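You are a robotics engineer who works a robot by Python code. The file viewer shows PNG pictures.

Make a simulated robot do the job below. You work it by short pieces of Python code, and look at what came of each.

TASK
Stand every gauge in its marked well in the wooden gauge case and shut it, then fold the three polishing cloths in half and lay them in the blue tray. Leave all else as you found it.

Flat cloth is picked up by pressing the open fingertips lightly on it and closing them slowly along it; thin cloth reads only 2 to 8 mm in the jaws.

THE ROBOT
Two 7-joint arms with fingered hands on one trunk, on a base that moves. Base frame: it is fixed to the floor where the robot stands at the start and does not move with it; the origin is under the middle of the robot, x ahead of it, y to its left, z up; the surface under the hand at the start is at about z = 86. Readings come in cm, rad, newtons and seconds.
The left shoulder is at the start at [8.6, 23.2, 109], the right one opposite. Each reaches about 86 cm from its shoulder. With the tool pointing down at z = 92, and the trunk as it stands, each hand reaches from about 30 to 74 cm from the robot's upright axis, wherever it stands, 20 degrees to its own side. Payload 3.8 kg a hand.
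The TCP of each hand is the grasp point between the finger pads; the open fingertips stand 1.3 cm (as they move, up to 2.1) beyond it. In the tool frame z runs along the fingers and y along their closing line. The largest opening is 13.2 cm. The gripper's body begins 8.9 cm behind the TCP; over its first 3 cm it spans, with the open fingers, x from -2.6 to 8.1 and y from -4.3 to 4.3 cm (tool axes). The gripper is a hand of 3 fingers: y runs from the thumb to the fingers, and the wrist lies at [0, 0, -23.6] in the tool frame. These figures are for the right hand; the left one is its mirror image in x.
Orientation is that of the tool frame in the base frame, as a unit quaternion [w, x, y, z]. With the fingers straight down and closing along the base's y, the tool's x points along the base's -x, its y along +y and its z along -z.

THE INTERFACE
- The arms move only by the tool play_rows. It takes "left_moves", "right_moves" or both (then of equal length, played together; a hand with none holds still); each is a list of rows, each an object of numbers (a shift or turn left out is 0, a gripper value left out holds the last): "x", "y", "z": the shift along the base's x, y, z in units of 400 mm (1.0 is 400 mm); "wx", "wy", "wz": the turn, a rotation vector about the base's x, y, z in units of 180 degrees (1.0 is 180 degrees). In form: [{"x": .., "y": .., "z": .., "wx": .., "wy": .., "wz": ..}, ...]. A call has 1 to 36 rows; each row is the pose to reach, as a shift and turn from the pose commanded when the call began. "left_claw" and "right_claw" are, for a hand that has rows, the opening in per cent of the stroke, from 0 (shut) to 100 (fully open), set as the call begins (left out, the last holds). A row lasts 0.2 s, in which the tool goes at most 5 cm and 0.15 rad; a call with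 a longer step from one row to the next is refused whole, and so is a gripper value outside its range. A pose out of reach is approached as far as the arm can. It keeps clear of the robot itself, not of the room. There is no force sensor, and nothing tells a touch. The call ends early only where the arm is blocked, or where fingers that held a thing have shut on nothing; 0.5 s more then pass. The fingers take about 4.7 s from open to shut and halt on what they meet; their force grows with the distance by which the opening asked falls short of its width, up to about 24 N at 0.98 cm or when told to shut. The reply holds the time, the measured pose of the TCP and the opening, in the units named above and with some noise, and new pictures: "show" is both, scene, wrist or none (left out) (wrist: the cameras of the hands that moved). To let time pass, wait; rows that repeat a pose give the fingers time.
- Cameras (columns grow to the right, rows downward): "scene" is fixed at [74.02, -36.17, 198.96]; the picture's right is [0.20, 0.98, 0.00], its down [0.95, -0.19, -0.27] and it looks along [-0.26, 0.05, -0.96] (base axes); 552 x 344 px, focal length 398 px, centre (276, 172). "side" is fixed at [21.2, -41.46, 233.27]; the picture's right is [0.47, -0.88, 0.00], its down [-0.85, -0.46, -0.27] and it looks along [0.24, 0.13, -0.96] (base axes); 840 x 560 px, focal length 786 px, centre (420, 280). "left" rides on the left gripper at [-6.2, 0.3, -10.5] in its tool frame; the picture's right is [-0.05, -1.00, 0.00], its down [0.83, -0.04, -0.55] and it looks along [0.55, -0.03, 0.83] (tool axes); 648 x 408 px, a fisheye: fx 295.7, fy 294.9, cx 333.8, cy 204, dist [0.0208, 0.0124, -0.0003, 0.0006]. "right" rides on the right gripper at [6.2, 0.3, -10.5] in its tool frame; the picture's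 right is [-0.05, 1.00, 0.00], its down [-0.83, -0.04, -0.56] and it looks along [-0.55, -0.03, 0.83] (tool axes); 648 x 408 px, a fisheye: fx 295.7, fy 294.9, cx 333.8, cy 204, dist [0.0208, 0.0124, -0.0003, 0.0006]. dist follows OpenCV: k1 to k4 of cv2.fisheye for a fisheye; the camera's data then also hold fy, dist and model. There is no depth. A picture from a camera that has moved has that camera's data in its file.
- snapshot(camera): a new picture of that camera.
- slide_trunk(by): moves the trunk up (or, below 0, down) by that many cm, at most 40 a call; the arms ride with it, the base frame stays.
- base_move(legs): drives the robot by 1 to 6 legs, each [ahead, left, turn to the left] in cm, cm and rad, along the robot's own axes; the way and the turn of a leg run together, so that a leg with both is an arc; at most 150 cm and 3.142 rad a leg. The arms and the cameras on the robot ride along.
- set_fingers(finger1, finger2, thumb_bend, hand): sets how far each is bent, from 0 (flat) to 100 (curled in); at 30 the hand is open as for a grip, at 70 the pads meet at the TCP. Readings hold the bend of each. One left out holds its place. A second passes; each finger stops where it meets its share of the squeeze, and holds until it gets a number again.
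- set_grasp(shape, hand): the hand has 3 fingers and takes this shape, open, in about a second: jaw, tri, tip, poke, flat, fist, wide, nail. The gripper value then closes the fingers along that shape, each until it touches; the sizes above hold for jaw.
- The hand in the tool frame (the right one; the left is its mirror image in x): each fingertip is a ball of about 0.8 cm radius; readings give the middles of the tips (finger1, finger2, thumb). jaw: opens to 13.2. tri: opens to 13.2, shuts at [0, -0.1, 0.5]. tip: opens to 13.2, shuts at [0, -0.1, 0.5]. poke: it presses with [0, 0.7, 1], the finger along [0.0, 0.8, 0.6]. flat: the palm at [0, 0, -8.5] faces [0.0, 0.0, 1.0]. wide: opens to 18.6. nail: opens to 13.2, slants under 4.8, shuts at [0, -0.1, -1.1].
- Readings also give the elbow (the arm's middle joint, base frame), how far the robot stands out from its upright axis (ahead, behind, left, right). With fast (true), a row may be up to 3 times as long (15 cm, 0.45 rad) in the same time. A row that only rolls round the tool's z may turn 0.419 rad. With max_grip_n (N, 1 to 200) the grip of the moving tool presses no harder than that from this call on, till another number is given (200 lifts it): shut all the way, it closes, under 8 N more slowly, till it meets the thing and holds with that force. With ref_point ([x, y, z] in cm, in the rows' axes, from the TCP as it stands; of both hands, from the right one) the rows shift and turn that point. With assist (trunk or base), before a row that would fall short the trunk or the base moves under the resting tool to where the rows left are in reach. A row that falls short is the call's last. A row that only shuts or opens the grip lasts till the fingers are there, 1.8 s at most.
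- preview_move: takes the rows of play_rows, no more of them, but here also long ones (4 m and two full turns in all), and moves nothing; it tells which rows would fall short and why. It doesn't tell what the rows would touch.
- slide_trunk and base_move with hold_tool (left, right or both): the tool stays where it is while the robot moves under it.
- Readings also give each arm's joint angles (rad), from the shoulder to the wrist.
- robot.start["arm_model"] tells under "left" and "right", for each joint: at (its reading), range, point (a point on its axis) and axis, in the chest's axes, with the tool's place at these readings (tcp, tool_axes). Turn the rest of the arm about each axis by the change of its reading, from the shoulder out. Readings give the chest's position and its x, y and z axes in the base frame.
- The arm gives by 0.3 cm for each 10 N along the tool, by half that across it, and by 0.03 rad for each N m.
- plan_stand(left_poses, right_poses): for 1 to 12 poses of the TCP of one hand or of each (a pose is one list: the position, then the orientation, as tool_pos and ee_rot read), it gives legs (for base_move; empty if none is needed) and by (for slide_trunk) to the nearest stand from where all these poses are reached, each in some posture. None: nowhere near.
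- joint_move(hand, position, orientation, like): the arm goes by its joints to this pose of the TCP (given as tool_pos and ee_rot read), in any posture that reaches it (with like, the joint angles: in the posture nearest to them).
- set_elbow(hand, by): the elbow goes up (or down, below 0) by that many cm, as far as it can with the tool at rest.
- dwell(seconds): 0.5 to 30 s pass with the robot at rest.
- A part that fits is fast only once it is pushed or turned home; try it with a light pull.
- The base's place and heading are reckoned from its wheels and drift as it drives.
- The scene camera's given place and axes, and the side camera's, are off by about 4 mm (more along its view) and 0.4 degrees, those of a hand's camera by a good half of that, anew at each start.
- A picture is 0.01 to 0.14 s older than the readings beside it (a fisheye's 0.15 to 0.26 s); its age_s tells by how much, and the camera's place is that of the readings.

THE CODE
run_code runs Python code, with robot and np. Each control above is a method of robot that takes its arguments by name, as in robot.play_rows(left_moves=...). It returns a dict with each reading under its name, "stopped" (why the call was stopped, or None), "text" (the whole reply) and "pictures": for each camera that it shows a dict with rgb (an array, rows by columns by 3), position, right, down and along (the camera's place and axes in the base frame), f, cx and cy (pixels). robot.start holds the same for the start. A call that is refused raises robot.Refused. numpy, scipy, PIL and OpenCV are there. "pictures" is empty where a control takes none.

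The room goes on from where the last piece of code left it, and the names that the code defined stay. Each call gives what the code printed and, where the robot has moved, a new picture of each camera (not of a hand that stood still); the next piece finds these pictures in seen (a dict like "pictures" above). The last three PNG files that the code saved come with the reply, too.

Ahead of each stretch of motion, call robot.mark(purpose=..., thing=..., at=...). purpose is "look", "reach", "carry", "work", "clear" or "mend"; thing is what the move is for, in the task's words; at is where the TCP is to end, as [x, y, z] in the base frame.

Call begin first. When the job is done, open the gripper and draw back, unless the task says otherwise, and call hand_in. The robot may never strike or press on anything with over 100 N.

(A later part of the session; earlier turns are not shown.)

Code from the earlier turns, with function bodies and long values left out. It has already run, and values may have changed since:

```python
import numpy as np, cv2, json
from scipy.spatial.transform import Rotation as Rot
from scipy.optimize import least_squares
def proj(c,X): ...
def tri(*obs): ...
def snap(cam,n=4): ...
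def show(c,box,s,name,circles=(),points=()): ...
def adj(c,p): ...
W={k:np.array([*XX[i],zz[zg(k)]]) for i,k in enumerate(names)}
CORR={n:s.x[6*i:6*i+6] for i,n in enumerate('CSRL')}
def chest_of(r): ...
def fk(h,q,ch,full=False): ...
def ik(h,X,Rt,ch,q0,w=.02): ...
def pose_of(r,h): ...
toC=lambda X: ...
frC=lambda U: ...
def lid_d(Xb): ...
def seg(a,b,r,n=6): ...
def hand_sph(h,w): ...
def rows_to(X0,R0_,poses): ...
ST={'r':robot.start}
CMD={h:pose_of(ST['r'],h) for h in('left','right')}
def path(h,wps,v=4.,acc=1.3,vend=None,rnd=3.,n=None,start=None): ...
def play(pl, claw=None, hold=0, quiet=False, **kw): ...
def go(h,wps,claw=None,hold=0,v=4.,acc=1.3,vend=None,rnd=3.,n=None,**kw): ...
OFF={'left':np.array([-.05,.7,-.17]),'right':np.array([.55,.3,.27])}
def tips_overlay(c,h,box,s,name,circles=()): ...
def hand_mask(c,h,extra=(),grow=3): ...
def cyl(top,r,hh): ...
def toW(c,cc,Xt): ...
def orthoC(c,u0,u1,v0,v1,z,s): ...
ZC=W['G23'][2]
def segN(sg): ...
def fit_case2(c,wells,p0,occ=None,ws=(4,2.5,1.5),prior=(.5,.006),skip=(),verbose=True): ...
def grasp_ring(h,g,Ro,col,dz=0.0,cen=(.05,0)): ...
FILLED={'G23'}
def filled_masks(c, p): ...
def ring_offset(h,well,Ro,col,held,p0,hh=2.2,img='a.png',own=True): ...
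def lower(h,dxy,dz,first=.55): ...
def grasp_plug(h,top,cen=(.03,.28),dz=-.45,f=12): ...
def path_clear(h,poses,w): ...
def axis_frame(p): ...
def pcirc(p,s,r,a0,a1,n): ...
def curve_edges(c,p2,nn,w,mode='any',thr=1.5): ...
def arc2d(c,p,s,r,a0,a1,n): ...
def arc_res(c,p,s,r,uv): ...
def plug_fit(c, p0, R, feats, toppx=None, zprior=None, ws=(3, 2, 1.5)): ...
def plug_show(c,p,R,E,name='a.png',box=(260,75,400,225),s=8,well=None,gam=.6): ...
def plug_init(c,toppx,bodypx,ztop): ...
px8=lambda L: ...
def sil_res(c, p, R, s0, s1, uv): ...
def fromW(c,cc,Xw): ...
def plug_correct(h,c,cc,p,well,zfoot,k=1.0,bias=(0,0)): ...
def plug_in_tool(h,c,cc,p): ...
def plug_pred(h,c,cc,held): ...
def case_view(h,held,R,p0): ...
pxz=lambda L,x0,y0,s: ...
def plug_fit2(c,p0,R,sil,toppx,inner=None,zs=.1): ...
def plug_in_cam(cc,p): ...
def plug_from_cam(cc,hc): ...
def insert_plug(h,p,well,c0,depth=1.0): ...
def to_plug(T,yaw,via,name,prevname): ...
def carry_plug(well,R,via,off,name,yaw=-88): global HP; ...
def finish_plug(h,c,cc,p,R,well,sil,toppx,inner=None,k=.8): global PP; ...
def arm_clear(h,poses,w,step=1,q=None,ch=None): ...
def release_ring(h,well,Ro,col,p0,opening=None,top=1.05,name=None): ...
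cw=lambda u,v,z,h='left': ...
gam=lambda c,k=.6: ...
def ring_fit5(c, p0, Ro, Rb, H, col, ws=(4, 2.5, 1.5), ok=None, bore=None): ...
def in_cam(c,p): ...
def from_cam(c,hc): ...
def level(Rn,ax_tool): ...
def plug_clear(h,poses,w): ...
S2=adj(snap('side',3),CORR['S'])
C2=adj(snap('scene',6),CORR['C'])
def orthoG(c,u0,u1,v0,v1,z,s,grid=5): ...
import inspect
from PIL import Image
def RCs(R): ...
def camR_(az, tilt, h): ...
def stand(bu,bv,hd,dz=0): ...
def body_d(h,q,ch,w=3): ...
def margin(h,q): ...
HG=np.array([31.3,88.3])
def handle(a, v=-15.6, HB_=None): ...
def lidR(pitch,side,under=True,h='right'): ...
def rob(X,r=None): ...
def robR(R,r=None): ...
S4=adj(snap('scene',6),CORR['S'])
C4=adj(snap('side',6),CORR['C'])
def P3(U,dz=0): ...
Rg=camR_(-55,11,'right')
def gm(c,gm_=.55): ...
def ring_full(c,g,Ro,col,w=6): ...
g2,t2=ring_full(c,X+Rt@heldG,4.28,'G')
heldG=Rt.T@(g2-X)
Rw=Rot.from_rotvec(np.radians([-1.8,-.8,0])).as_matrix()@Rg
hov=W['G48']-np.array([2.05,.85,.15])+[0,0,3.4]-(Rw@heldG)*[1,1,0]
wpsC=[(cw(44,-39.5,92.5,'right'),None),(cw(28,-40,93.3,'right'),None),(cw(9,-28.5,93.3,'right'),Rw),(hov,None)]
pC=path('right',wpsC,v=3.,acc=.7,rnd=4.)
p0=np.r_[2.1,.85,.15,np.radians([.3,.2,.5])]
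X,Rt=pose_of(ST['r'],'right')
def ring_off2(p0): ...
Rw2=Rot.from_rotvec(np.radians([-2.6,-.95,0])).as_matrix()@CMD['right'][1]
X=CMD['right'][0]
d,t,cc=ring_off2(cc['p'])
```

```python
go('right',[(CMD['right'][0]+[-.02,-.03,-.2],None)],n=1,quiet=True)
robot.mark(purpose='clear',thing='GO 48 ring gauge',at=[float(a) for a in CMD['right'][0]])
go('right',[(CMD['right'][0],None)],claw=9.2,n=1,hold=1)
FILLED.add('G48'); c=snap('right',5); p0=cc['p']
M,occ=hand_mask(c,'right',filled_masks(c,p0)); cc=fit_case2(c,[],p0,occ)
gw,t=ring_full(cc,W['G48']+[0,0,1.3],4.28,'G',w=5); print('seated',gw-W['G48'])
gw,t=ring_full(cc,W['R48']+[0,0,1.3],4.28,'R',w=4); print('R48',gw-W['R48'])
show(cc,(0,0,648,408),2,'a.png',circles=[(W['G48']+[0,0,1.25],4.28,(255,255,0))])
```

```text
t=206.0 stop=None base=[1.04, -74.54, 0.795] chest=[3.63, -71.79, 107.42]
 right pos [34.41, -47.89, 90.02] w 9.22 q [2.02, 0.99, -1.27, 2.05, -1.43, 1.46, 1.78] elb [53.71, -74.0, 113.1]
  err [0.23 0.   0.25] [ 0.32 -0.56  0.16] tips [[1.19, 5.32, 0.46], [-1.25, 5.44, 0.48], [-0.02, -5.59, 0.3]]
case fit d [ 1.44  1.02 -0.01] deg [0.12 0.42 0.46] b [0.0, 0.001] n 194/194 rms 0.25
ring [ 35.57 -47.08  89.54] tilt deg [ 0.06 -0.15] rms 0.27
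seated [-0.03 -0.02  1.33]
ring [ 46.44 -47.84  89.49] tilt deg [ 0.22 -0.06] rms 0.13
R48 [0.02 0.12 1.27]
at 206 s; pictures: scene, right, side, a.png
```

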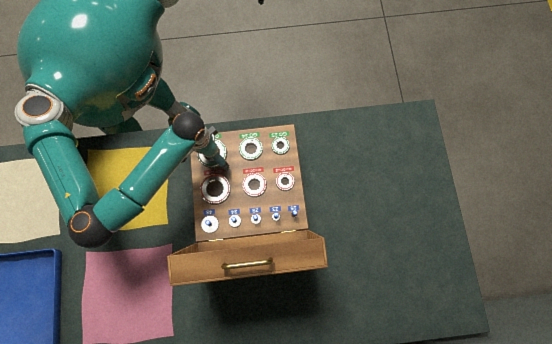

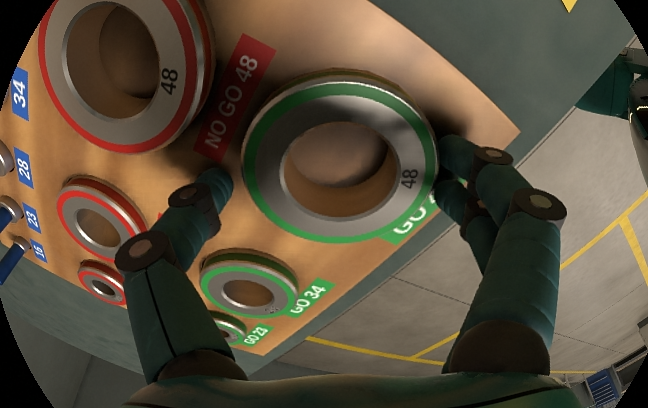

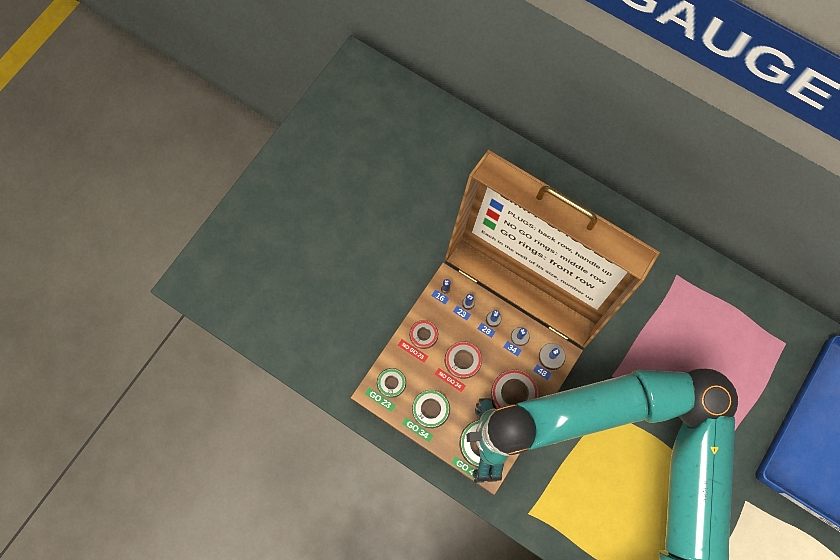

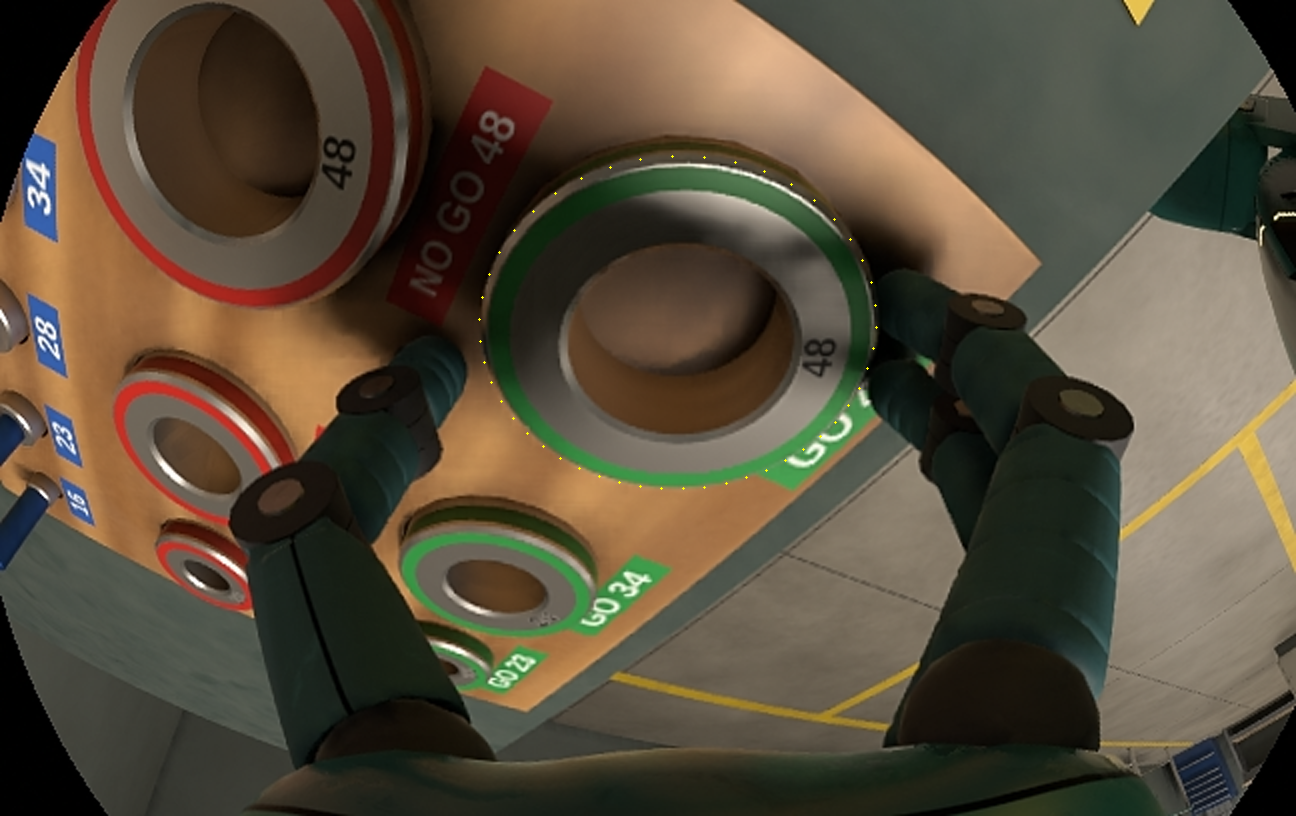

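```python
print(toC(W['handle L']),toC(W['handle R']),[ (k,np.round(toC(W[k]),2).tolist()) for k in ('lid rim L','lid rim R','lid top L','lid top R')])
bar=np.array([frC([40.5,v,121.65]) for v in np.linspace(-20,-11.2,12)])
a=show(S4,(160,235,340,295),7,None,points=[proj(S4,bar)]); b=show(C4,(520,160,640,250),10,None,points=[proj(C4,bar)])
Image.fromarray(a).save('a.png'); Image.fromarray(b).save('b.png')
```

```text
[ 40.55 -11.2  121.65] [ 40.49 -20.04 121.65] [('lid rim L', [36.98, -0.1, 119.17]), ('lid rim R', [37.0, -31.12, 119.17]), ('lid top L', [42.71, -0.16, 118.05]), ('lid top R', [42.69, -31.21, 118.05])]
at 206 s; pictures: a.png, b.png
```

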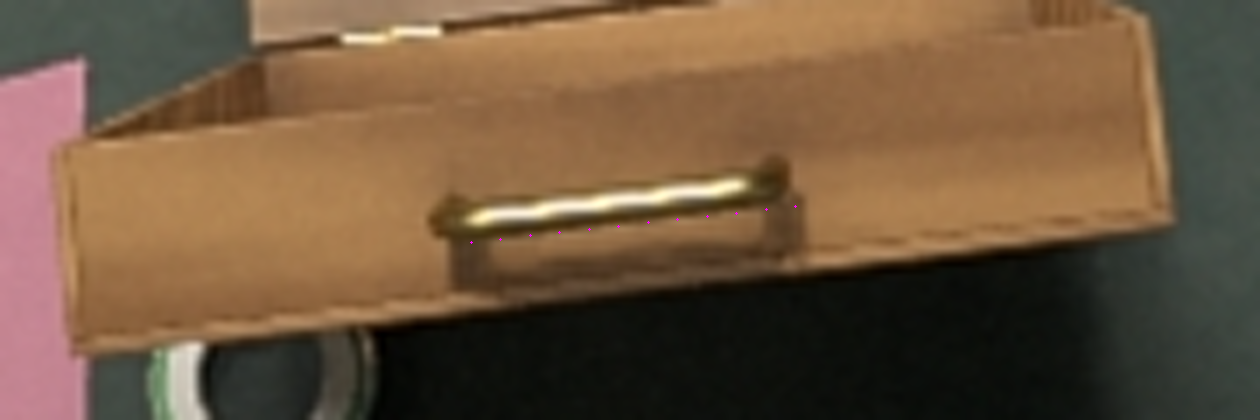

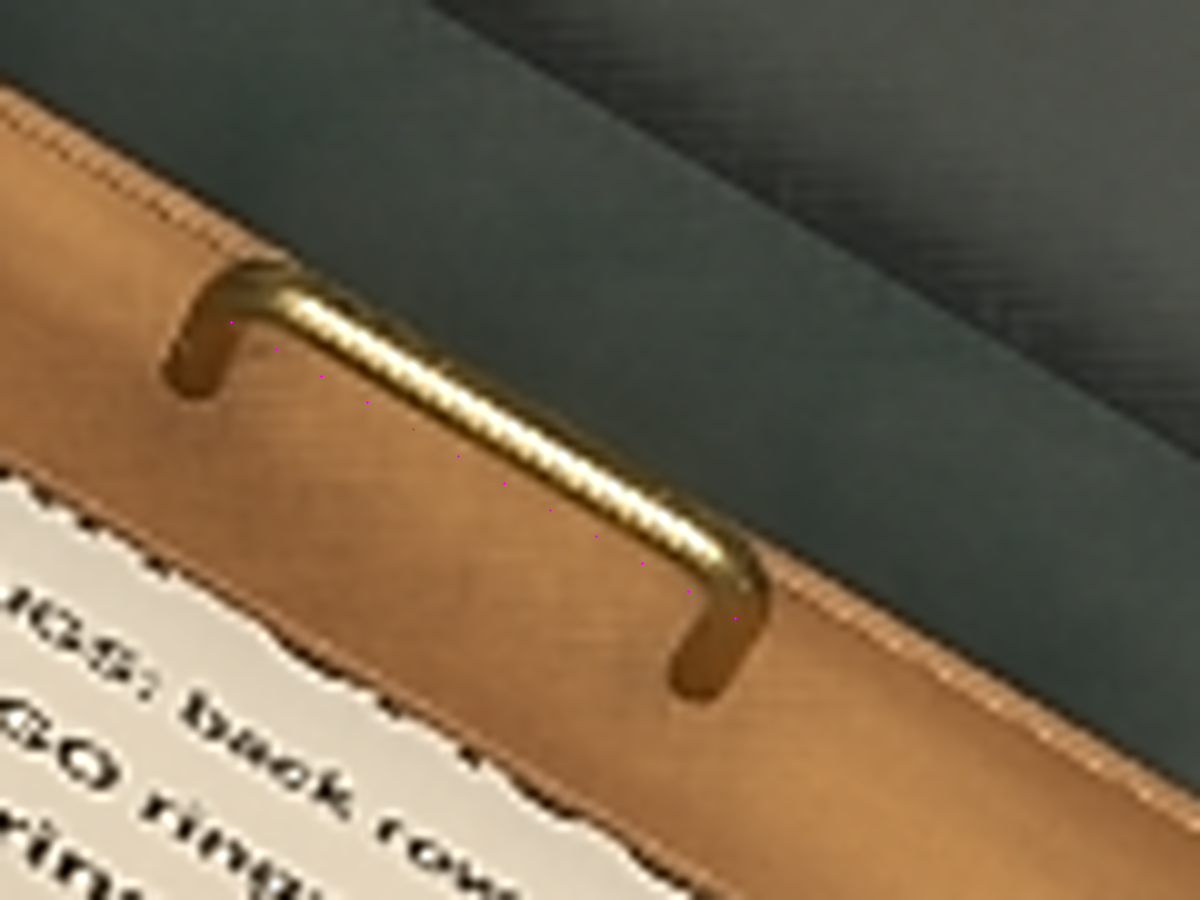

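```python
def px(p,x0,y0,s): return (np.array(p,float)+.5)/s-.5+[x0,y0]
sp=px([(480,220),(750,186)],160,235,7); cp=px([(290,301),(715,552)],520,160,10)
def lineres(c,uv,A,B):
    a,b=proj(c,np.array([A,B])); t=(b-a)/np.linalg.norm(b-a); e=uv-a; return e[:,0]*t[1]-e[:,1]*t[0]
s=least_squares(lambda p:np.r_[lineres(S4,sp,frC([p[0],-20,p[1]]),frC([p[0],-11,p[1]])),lineres(C4,cp,frC([p[0],-20,p[1]]),frC([p[0],-11,p[1]]))],[40.5,121.6]); print(s.x,s.fun)
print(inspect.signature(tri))
ub,zb=s.x
for nm,a_,b_ in (('footL',(775,170),(192,375)),('footR',(447,215),(695,678)),('lid rim R',(55,150),None)):
    if b_ is None: continue
    s2=least_squares(lambda X:np.r_[proj(S4,X)[0]-px(a_,160,235,7),proj(C4,X)[0]-px(b_,520,160,10)],frC([40,-15,119])); print(nm,toC(s2.x),s2.fun)
bar=np.array([frC([ub,v,zb]) for v in np.linspace(-20.6,-10.6,11)]); cs=np.array([W[k] for k in ('lid rim L','lid rim R','lid top L','lid top R')])
a=show(S4,(160,235,340,295),7,None,points=[proj(S4,bar),proj(S4,cs)]); b=show(C4,(460,140,680,290),6,None,points=[proj(C4,bar),proj(C4,cs)])
Image.fromarray(a).save('a.png'); Image.fromarray(b).save('b.png')
```

```text
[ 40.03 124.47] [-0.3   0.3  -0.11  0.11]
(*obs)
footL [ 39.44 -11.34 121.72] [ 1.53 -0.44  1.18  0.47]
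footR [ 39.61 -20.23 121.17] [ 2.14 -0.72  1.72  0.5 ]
at 206 s; pictures: a.png, b.png
```

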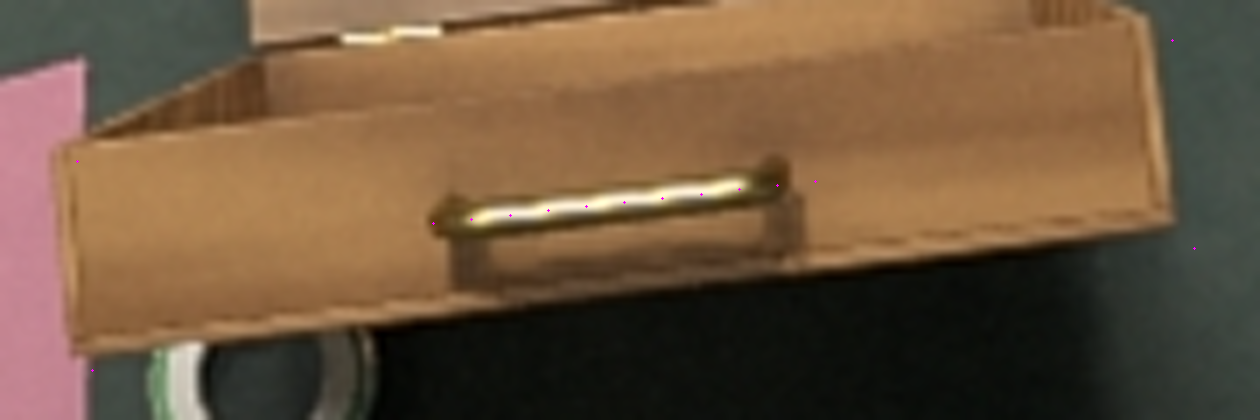

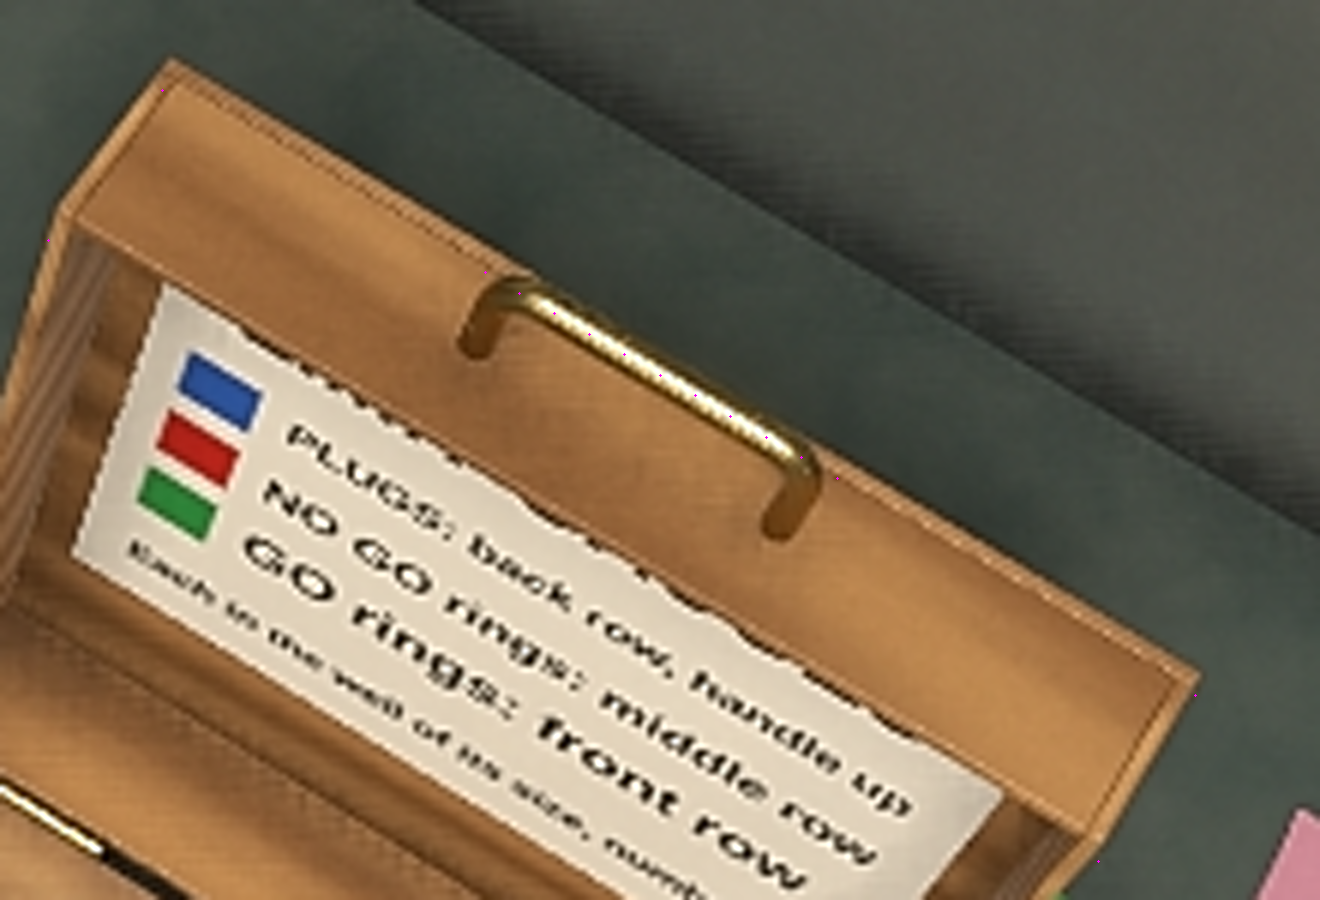

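```python
def side(n=4): return adj(snap('side',n),CORR['S'])
def scene(n=4): return adj(snap('scene',n),CORR['C'])
sc4=dict(C2); sc4['rgb']=S4['rgb']; sd4=dict(S2); sd4['rgb']=C4['rgb']
s=least_squares(lambda p:np.r_[lineres(sc4,sp,frC([p[0],-20,p[1]]),frC([p[0],-11,p[1]])),lineres(sd4,cp,frC([p[0],-20,p[1]]),frC([p[0],-11,p[1]]))],[40.5,121.6]); print(s.x,s.fun)
ub,zb=s.x
for nm,a_,b_ in (('footL',(775,170),(192,375)),('footR',(452,208),(695,678))):
    s2=least_squares(lambda X:np.r_[proj(sc4,X)[0]-px(a_,160,235,7),proj(sd4,X)[0]-px(b_,520,160,10)],frC([40,-15,119])); print(nm,toC(s2.x),s2.fun)
bar=np.array([frC([ub,v,zb]) for v in np.linspace(-20.1,-11.1,10)])
a=show(sc4,(160,235,340,295),7,None,points=[proj(sc4,bar),proj(sc4,cs)]); b=show(sd4,(460,140,680,290),6,None,points=[proj(sd4,bar),proj(sd4,cs)])
Image.fromarray(a).save('a.png'); Image.fromarray(b).save('b.png')
```

```text
[ 40.51 121.87] [-0.11  0.11  0.16 -0.16]
footL [ 39.97 -11.1  118.71] [ 0.24 -0.07  0.19  0.08]
footR [ 39.94 -20.18 118.79] [ 0.39 -0.13  0.31  0.1 ]
at 206 s; pictures: a.png, b.png
```

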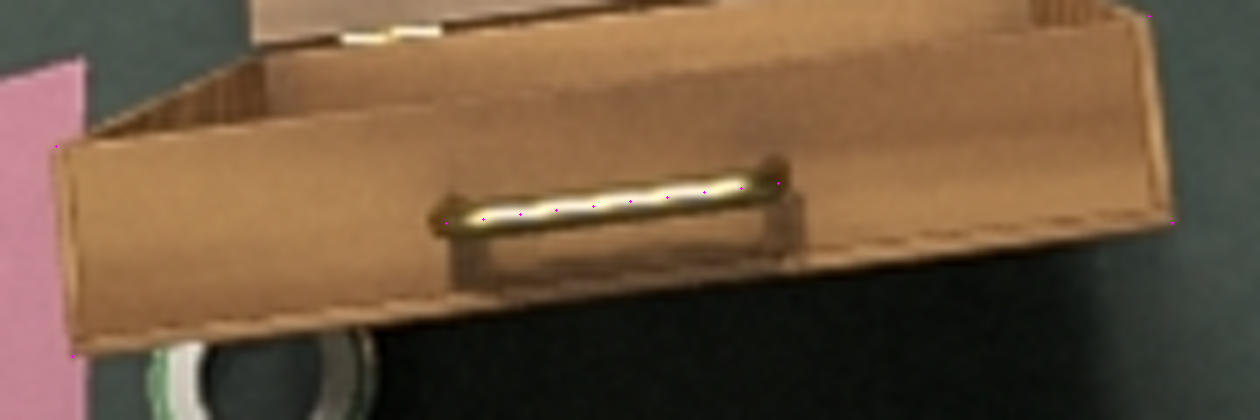

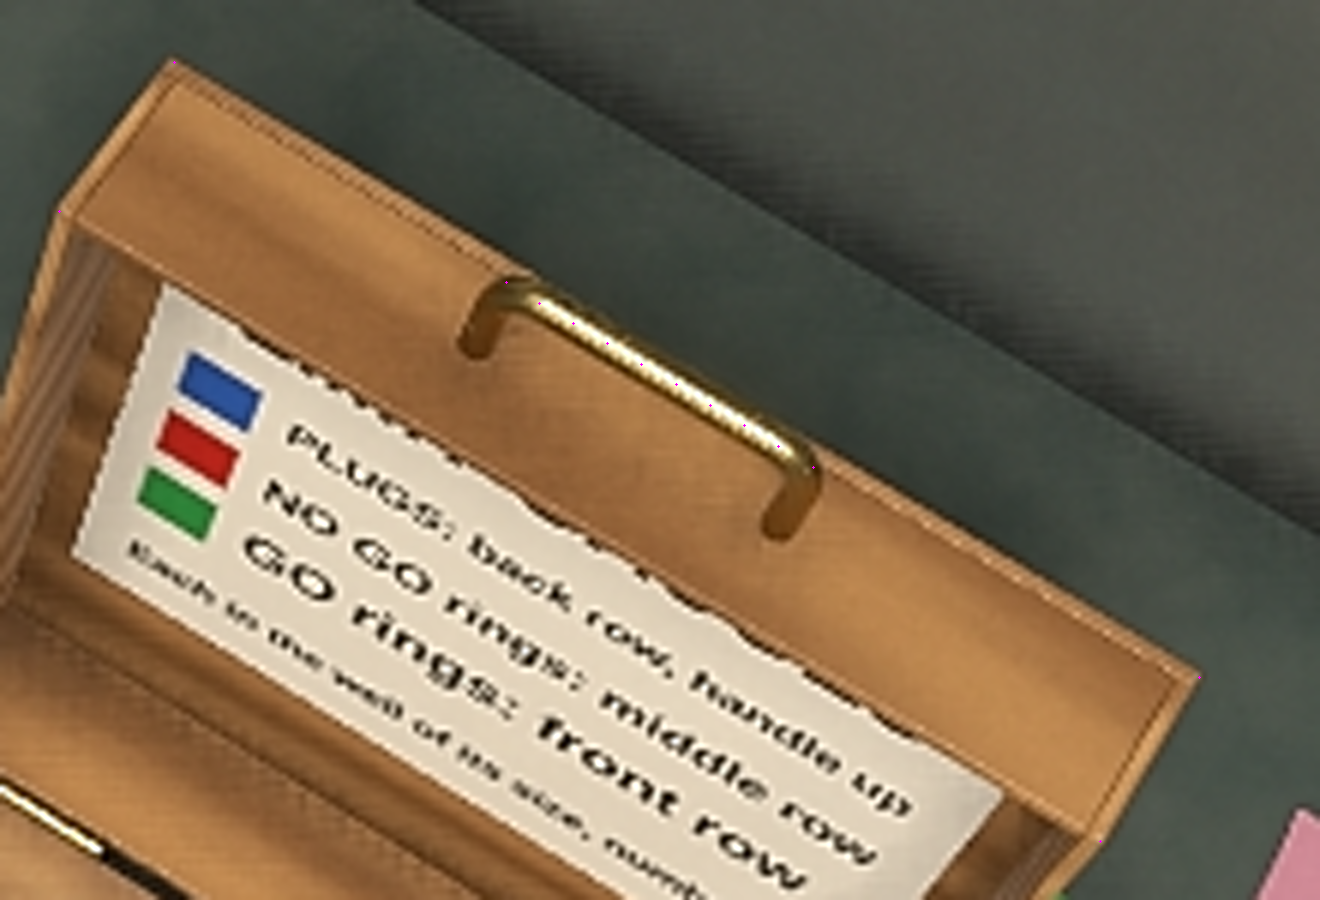

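```python
HB=np.array([40.5,121.8])-HG
def unlid(Xb,a):
    U=toC(Xb); t=np.radians(100.4-a); du=U[...,0]-HG[0]; dz=U[...,2]-HG[1]
    return frC(np.stack([HG[0]+du*np.cos(t)+dz*np.sin(t),U[...,1],HG[1]-du*np.sin(t)+dz*np.cos(t)],-1))
def segd(P,A,B):
    t=np.clip(((P-A)@(B-A))/((B-A)@(B-A)),0,1); return np.linalg.norm(P-A-t[:,None]*(B-A),axis=1)
def fing(w):
    t=w/2+.8; dj=2.5+(t-.8)/6.6*4.1; kn=3.7+(t-.8)/6.6*1.8; S=[]
    for x,s in((1.2,1),(-1.2,1),(0,-1)):
        S+=seg((x,s*t,.85),(x,s*dj,-1.3),.85,8)+seg((x,s*dj,-1.3),(x,s*kn,-4.2),1.0,6)
    return np.array(S)
def lid_cl(X,Rt,a,w):
    S=np.r_[fing(w),hand_sph('right',w)[6:10],hand_sph('right',w)[30:]]; P=unlid(S[:,:3]@Rt.T+X,a)
    A,B=frC([40.5,-20.1,121.8]),frC([40.5,-11.1,121.8]); A0,B0=frC([39.95,-20.1,118.6]),frC([39.95,-11.1,118.6])
    return round(float((lid_d(P)-S[:,3]).min()),2),round(float((segd(P,A,B)-.5-S[:,3]).min()),2),round(float((np.minimum(segd(P,A,A0),segd(P,B,B0))-.5-S[:,3]).min()),2)
chN=chest_of(ST['r']); chW=(chN[0]+[1.4,1.1,0],chN[1]); print(toC(np.r_[ST['r']['robot x, y, heading'][:2],0]+[1.4,1.1,0]))
qn=np.array(ST['r']['right_joint angles'])
for a,opts in((100.4,[(20,15),(25,15),(30,10),(30,15),(30,20),(35,15),(35,20)]),(0,[(45,0),(50,0),(50,10),(55,0),(55,10),(60,0),(60,10)])):
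  for p,sd in opts:
    Rt=lidR(p,sd); o=[]
    for zb_ in (.6,1.0):
        X=frC(handle(a,-15.8))+Rt[:,2]*zb_; o.append((lid_cl(X,Rt,a,0),lid_cl(X,Rt,a,2.4)))
    q,e=ik('right',X,Rt,chW,qn); J=fk('right',q,chW,True)[2]
    print(a,p,sd,o,'e%.1f r%.1f b%.1f m%.2f'%(e,np.linalg.norm(J[5]-J[1]),body_d('right',q,chW),margin('right',q)))
```

```text
[-24.43 -53.87   0.  ]
100.4 20 15 [((0.48, -0.04, 1.82), (-0.13, 0.93, 2.03)), ((0.15, 0.21, 1.71), (-0.46, 1.13, 1.87))] e0.3 r62.3 b20.6 m0.15
100.4 25 15 [((0.5, -0.04, 1.82), (-0.19, 0.93, 1.98)), ((0.19, 0.21, 1.72), (-0.51, 1.13, 1.82))] e0.0 r61.5 b22.8 m0.33
100.4 30 10 [((0.6, 0.04, 1.92), (-0.18, 0.99, 2.0)), ((0.3, 0.28, 1.87), (-0.48, 1.19, 1.89))] e0.0 r61.5 b22.0 m0.32
100.4 30 15 [((0.54, -0.04, 1.82), (-0.24, 0.93, 1.93)), ((0.24, 0.21, 1.73), (-0.53, 1.13, 1.77))] e0.0 r60.1 b24.0 m0.36
100.4 30 20 [((0.49, -0.11, 1.73), (-0.29, 0.87, 1.86)), ((0.21, 0.12, 1.6), (-0.57, 1.05, 1.67))] e0.0 r58.7 b25.4 m0.42
100.4 35 15 [((0.59, -0.04, 1.82), (-0.27, 0.93, 1.88)), ((0.32, 0.21, 1.75), (-0.54, 1.13, 1.74))] e0.0 r58.8 b24.7 m0.39
100.4 35 20 [((0.55, -0.11, 1.73), (-0.31, 0.87, 1.82)), ((0.28, 0.12, 1.61), (-0.57, 1.05, 1.63))] e0.0 r57.4 b25.9 m0.44
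0 45 0 [((0.77, 0.18, 2.11), (-0.08, 1.11, 2.61)), ((0.49, 0.43, 2.23), (-0.36, 1.31, 2.73))] e0.0 r49.9 b8.5 m0.05
0 50 0 [((0.74, 0.18, 2.11), (-0.04, 1.11, 2.61)), ((0.43, 0.43, 2.22), (-0.34, 1.31, 2.73))] e0.0 r50.5 b7.8 m0.02
0 50 10 [((0.75, 0.04, 2.2), (-0.02, 0.99, 2.67)), ((0.45, 0.28, 2.25), (-0.32, 1.19, 2.75))] e0.0 r46.8 b6.4 m0.04
0 55 0 [((0.71, 0.18, 2.09), (0.03, 1.11, 2.61)), ((0.39, 0.43, 2.2), (-0.3, 1.31, 2.73))] e0.0 r51.1 b6.9 m0.02
0 55 10 [((0.73, 0.04, 2.19), (0.04, 0.99, 2.67)), ((0.41, 0.28, 2.22), (-0.28, 1.19, 2.75))] e0.0 r47.4 b5.8 m0.02
0 60 0 [((0.7, 0.18, 2.06), (0.1, 1.11, 2.61)), ((0.36, 0.43, 2.15), (-0.24, 1.31, 2.73))] e0.0 r51.7 b6.0 m0.02
0 60 10 [((0.72, 0.04, 2.17), (0.12, 0.99, 2.67)), ((0.38, 0.28, 2.19), (-0.22, 1.19, 2.74))] e0.0 r48.1 b5.3 m0.02
at 206 s; pictures: none, as the robot has not moved
```

```python
def lidpath(under,p0_,p1_,s0,s1,zb_=.55,n=11,v0=-15.8,a1=0):
    o=[]
    for a in np.linspace(100.4,a1,n):
        f=(100.4-a)/100.4; Rt=lidR(p0_+(p1_-p0_)*f,s0+(s1-s0)*f,under); o.append((frC(handle(a,v0))+Rt[:,2]*zb_,Rt))
    return o
for under,pars in ((True,(30,45,18,10)),(True,(30,45,18,18)),(True,(30,40,18,10)),(False,(30,45,18,10))):
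    q=qn.copy() if under else np.r_[qn[:6],-.5]; print(under,pars)
    for X,Rt in lidpath(under,*pars,n=6):
        q,e=ik('right',X,Rt,chW,q); J=fk('right',q,chW,True)[2]; print('  ',np.round(q,2).tolist(),'e%.1f b%.1f'%(e,body_d('right',q,chW)),np.round(toC(J[3])))
```

```text
True (30, 45, 18, 10)
   [2.52, 0.92, -1.4, 0.81, -1.72, 1.62, 1.19] e0.0 b24.9 [ 22. -48. 126.]
   [2.6, 0.92, -1.39, 1.21, -1.69, 1.78, 1.55] e0.0 b24.6 [ 21. -49. 128.]
   [2.65, 0.81, -1.39, 1.47, -1.63, 1.88, 1.91] e0.0 b21.7 [ 18. -46. 129.]
   [2.64, 0.62, -1.41, 1.63, -1.58, 1.92, 2.26] e0.0 b15.5 [ 14. -42. 128.]
   [2.57, 0.39, -1.48, 1.7, -1.6, 1.91, 2.55] e0.0 b9.3 [ 10. -36. 125.]
   [2.43, 0.17, -1.63, 1.66, -1.7, 1.86, 2.74] e0.0 b6.5 [  6. -32. 118.]
True (30, 45, 18, 18)
   [2.52, 0.92, -1.4, 0.81, -1.72, 1.62, 1.19] e0.0 b24.9 [ 22. -48. 126.]
   [2.6, 0.94, -1.38, 1.24, -1.7, 1.76, 1.56] e0.0 b24.9 [ 21. -49. 128.]
   [2.64, 0.85, -1.37, 1.53, -1.65, 1.84, 1.93] e0.0 b21.8 [ 19. -47. 129.]
   [2.63, 0.67, -1.39, 1.72, -1.63, 1.87, 2.29] e0.0 b14.7 [ 16. -43. 128.]
   [2.56, 0.43, -1.47, 1.81, -1.68, 1.86, 2.6] e0.0 b7.7 [ 11. -37. 125.]
   [2.43, 0.21, -1.63, 1.8, -1.81, 1.82, 2.81] e0.0 b4.6 [  7. -32. 118.]
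True (30, 40, 18, 10)
   [2.52, 0.92, -1.4, 0.81, -1.72, 1.62, 1.19] e0.0 b24.9 [ 22. -48. 126.]
   [2.6, 0.92, -1.39, 1.19, -1.68, 1.78, 1.55] e0.0 b24.6 [ 21. -49. 128.]
   [2.64, 0.82, -1.38, 1.45, -1.61, 1.88, 1.91] e0.0 b22.0 [ 18. -46. 129.]
   [2.63, 0.64, -1.39, 1.62, -1.56, 1.9, 2.26] e0.0 b15.8 [ 15. -42. 128.]
   [2.56, 0.42, -1.46, 1.7, -1.58, 1.87, 2.55] e0.0 b9.8 [ 11. -37. 125.]
   [2.42, 0.22, -1.6, 1.69, -1.68, 1.8, 2.74] e0.0 b7.1 [  7. -33. 118.]
False (30, 45, 18, 10)
   [2.47, 0.91, -1.28, 0.81, -1.81, 1.67, -1.96] e0.0 b24.9 [ 22. -47. 125.]
   [2.54, 0.91, -1.27, 1.2, -1.78, 1.84, -1.6] e0.0 b24.6 [ 22. -48. 127.]
   [2.57, 0.79, -1.26, 1.47, -1.72, 1.96, -1.24] e0.0 b21.7 [ 19. -45. 127.]
   [2.58, 0.61, -1.33, 1.63, -1.64, 1.99, -0.88] e0.0 b15.5 [ 15. -41. 127.]
   [2.5, 0.38, -1.41, 1.7, -1.66, 1.98, -0.59] e0.0 b9.4 [ 10. -35. 123.]
   [2.36, 0.17, -1.57, 1.66, -1.76, 1.93, -0.41] e0.0 b6.7 [  7. -32. 116.]
at 206 s; pictures: none, as the robot has not moved
```

```python
OFF['right']=np.array([1.6,1.25,.1])
Rh=lidR(30,18); barT=cw(40.5,-15.8,121.8,'right'); preH=barT-Rh[:,2]*3.8
X0=CMD['right'][0]+[0,0,2.6]
wpsH=[(X0+[0.5,0,3],None),(cw(25,-21.5,121,'right'),Rh),(barT-Rh[:,2]*6.5+RCs(np.eye(3))@[-1.5,0,-.5],None),(preH,None)]
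pH=path('right',wpsH,start=(X0,CMD['right'][1]),v=4.3); print(len(pH),arm_clear('right',pH,5,1),np.round(ST['qpred'],2))
arc=[(X-OFF['right'],Rt) for X,Rt in lidpath(True,30,44,18,10,n=14)]
allp=pH[::2]+[pH[-1]]+arc+[(arc[-1][0]-arc[-1][1][:,2]*4,arc[-1][1])]
print(robot.preview_move(right_moves=rows_to(*CMD['right'],allp))['text'][:600])
```

```text
15 [(20.6, 13.9), (20.5, 14.3), (19.3, 15.0), (17.6, 15.8), (16.0, 16.5), (14.3, 17.4), (12.6, 18.3), (10.9, 19.2), (9.2, 20.1), (7.2, 20.4), (5.6, 19.8), (5.9, 19.3), (4.4, 18.9), (2.9, 17.8), (2.2, 17.3)] [ 2.56  0.92 -1.32  0.83 -1.77  1.73  1.19]
every row is in reach
right fingertips at the last pose, as now bent (base frame): [[19.3, -39.8, 89.4], [19.2, -37.4, 89.7], [27.0, -39.2, 97.2]]
at 206 s; pictures: scene, side
```

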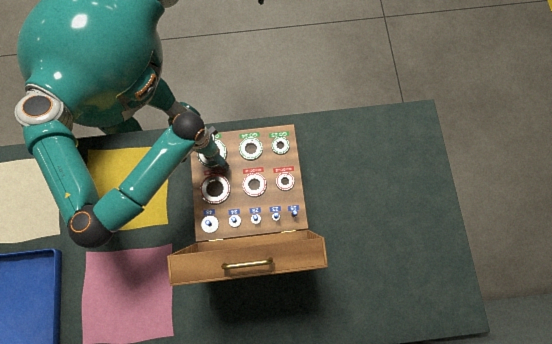

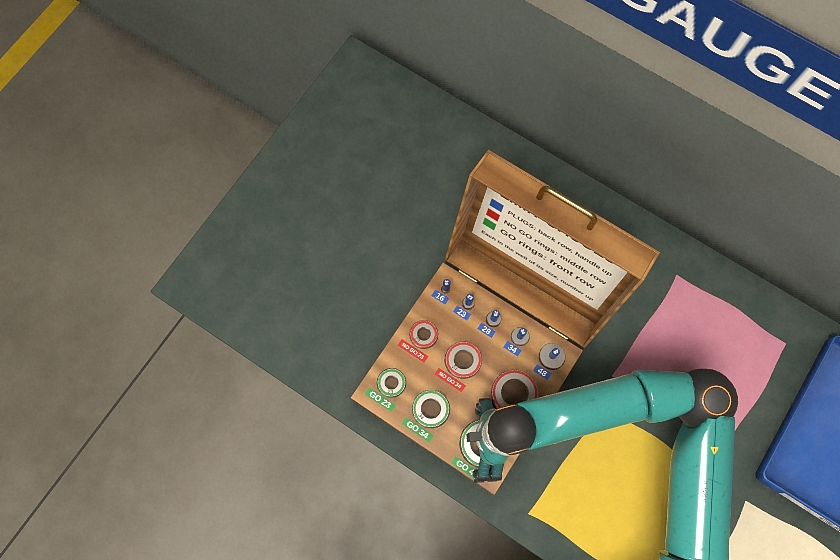

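```python
robot.mark(purpose='clear',thing='GO 48 ring gauge',at=[float(a) for a in X0])
go('right',[(X0,None)],n=2,quiet=True)
robot.mark(purpose='reach',thing='lid of the gauge case',at=[float(a) for a in barT])
play({'right':path('right',wpsH,v=4.3)},claw=2.6,hold=1)
c=snap('right',4); R5=c
def barpts(off,a=100.4):
    U=[handle(a,v) for v in np.linspace(-20.1,-11.1,19)]
    f0=np.array([39.95,118.6])-HG
    for v in(-20.1,-11.1): U+=[handle(a,v)*(1-t)+handle(a,v,f0)*t for t in np.linspace(0,1,7)]
    return frC(np.array(U))-off
show(c,(100,0,560,340),3,'a.png',points=[proj(c,barpts(OFF['right'])),proj(c,cs-OFF['right'])])
sd=side(); sn=scene(); Image.fromarray(np.hstack([orthoC(sd,-3,33,-33,2,89.3,20),orthoC(sn,-3,33,-33,2,89.3,20)])).save('b.png')
```

```text
t=210.5 stop=None base=[1.03, -74.54, 0.795] chest=[3.62, -71.77, 107.39]
 right pos [66.88, -43.28, 124.8] w 2.59 q [2.58, 0.92, -1.36, 0.83, -1.74, 1.71, 1.19] elb [47.09, -72.9, 127.41]
  err [ 0.04 -0.04 -0.03] [-0.12  0.1   0.04] tips [[1.2, 2.02, 0.46], [-1.19, 2.06, 0.45], [-0.01, -2.2, 0.42]]
at 211 s; pictures: scene, right, side, a.png, b.png
```

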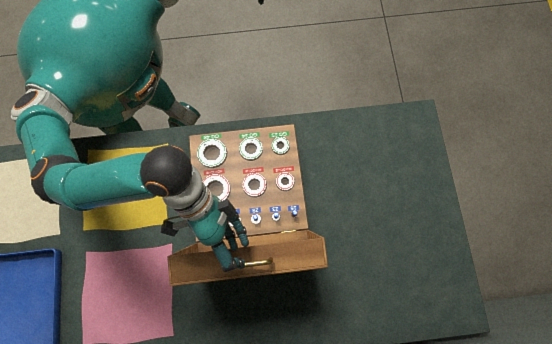

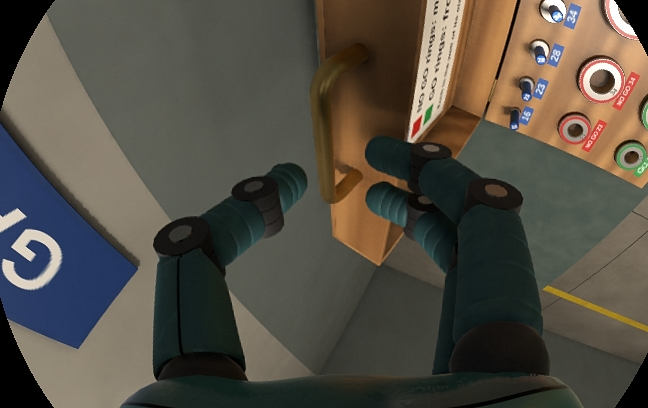

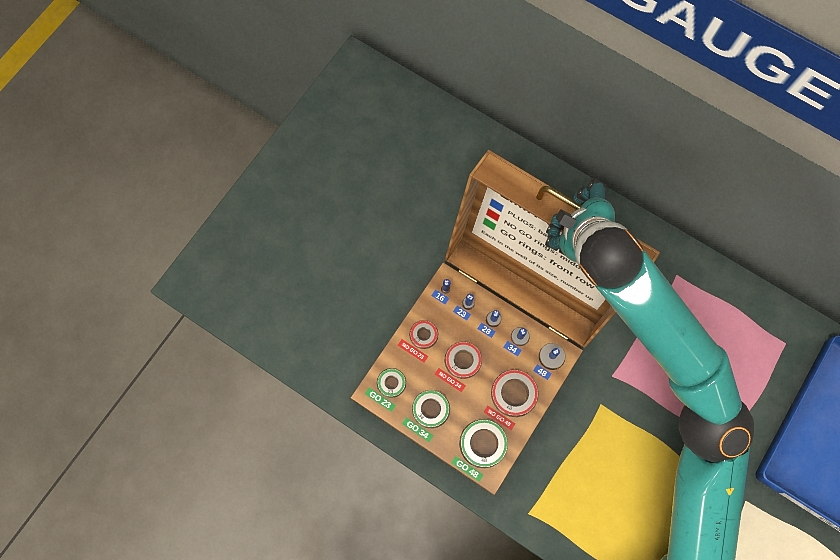

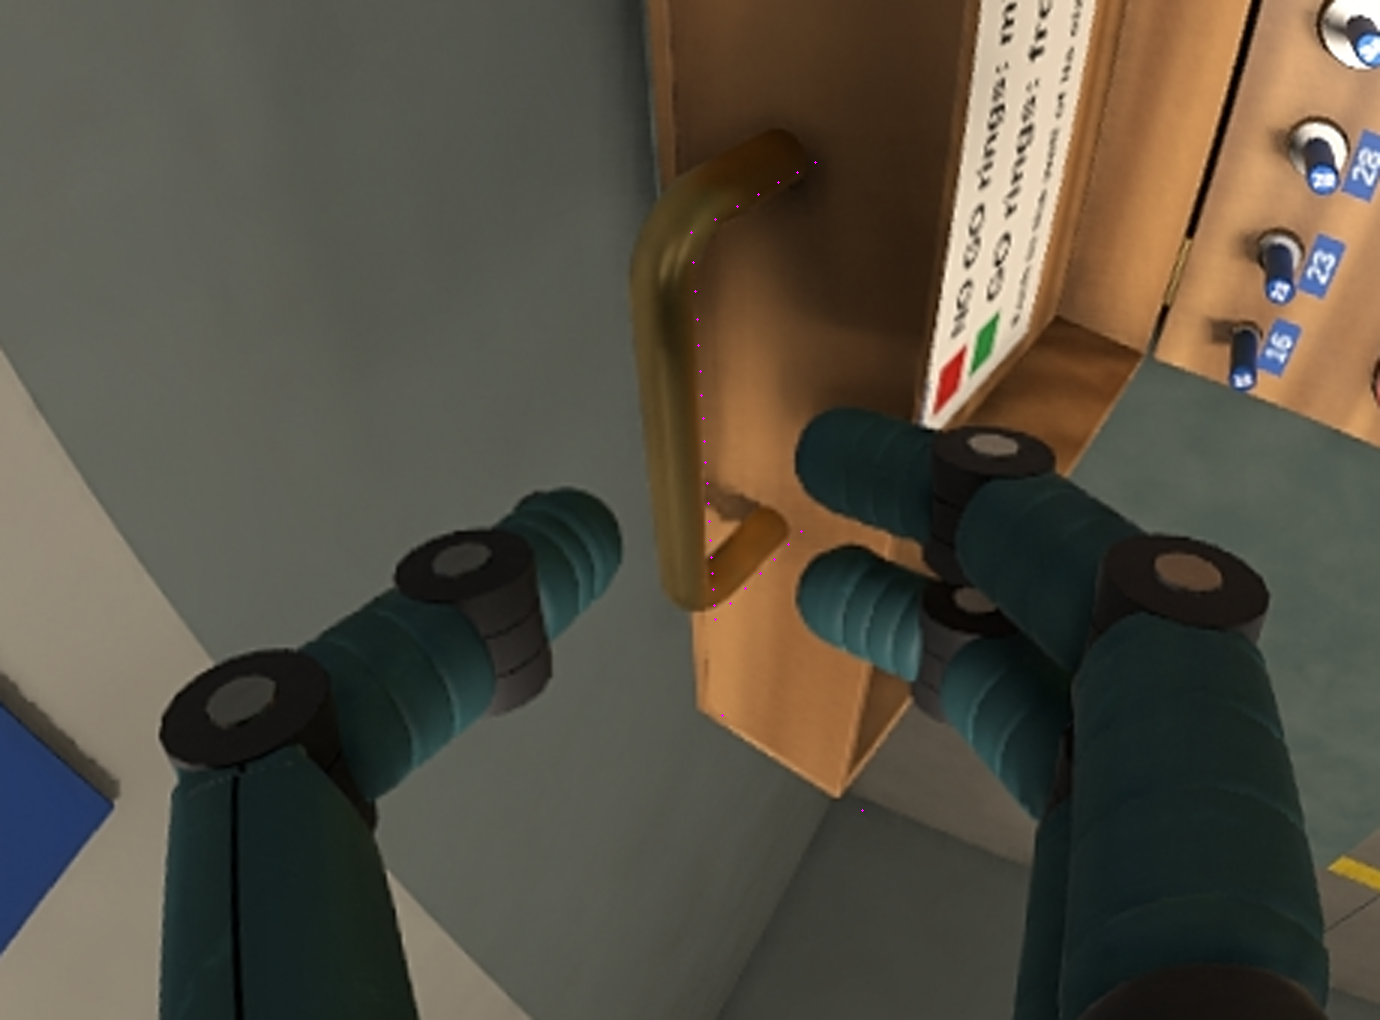

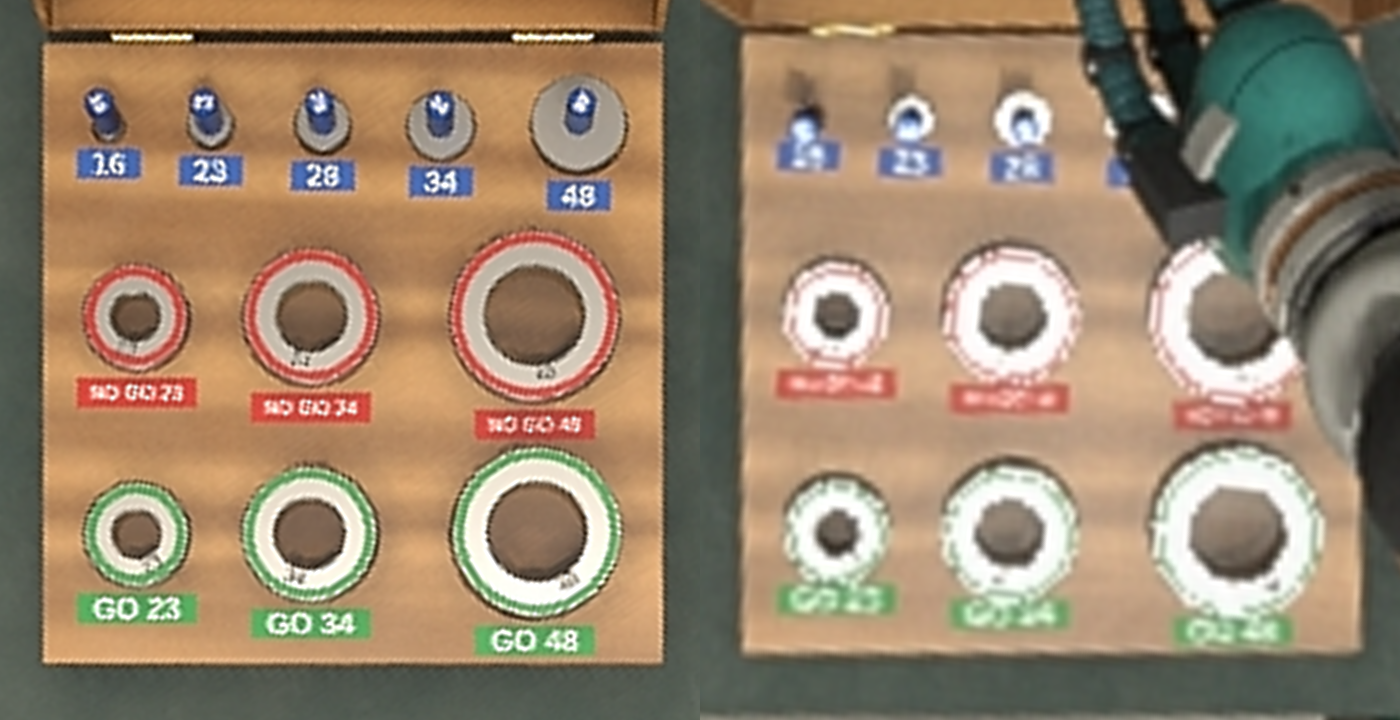

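```python
PT=np.array([W['lid top L'],W['lid rim L'],frC([39.98,-20.1,118.8]),frC([39.98,-11.1,118.8]),W['case BL'],W['R23']+[0,0,.7],W['R34']+[0,0,1.0],W['G23']+[0,0,.7]])
UV=np.r_[px([(700,707),(838,797),(778,156),(768,526),(1154,357)],100,0,3),[(574,129.5),(602,80.5),(631.5,157)]]
bl=px([(663,300),(675,450),(685,570)],100,0,3)
def fres(p):
    c2=adj(R5,p); o=[(proj(c2,PT)-UV).ravel()]
    B=proj(c2,np.array([frC([40.5,v,121.8]) for v in np.linspace(-20,-11,200)]))
    o.append([np.interp(u[1],B[:,1],B[:,0])-u[0] for u in bl]); o.append(p[3:]/.01)
    return np.concatenate(o)
s=least_squares(fres,np.r_[OFF['right'],0,0,0],loss='soft_l1'); print(s.x[:3],np.degrees(s.x[3:]),np.round(s.fun,1))
cH=adj(R5,s.x); X,Rt=pose_of(ST['r'],'right'); offH=toW(R5,cH,X)-X; print('off',offH)
barM=fromW(R5,cH,frC([40.5,-15.8,121.8])); print('bar in tool',Rt.T@(barM-X))
im=show(cH,(100,0,648,340),3,'a.png',points=[proj(cH,barpts(0)),proj(cH,PT)])
tips_overlay(R5,'right',np.array((220,100,460,260)),5,'b.png')
```

```text
[1.28 1.26 0.03] [0.25 0.54 0.8 ] [-0.1 -0.8  0.4  0.7 -0.3  0.   0.5 -0.2  0.7  0.6  0.9 -0.2 -0.3  0.6 -0.8 -0.5 -0.  -0.1 -0.3  0.4  0.9  1.4]
off [1.09 1.36 0.02]
bar in tool [ 0.11 -0.52  3.93]
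at 211 s; pictures: a.png, b.png
```

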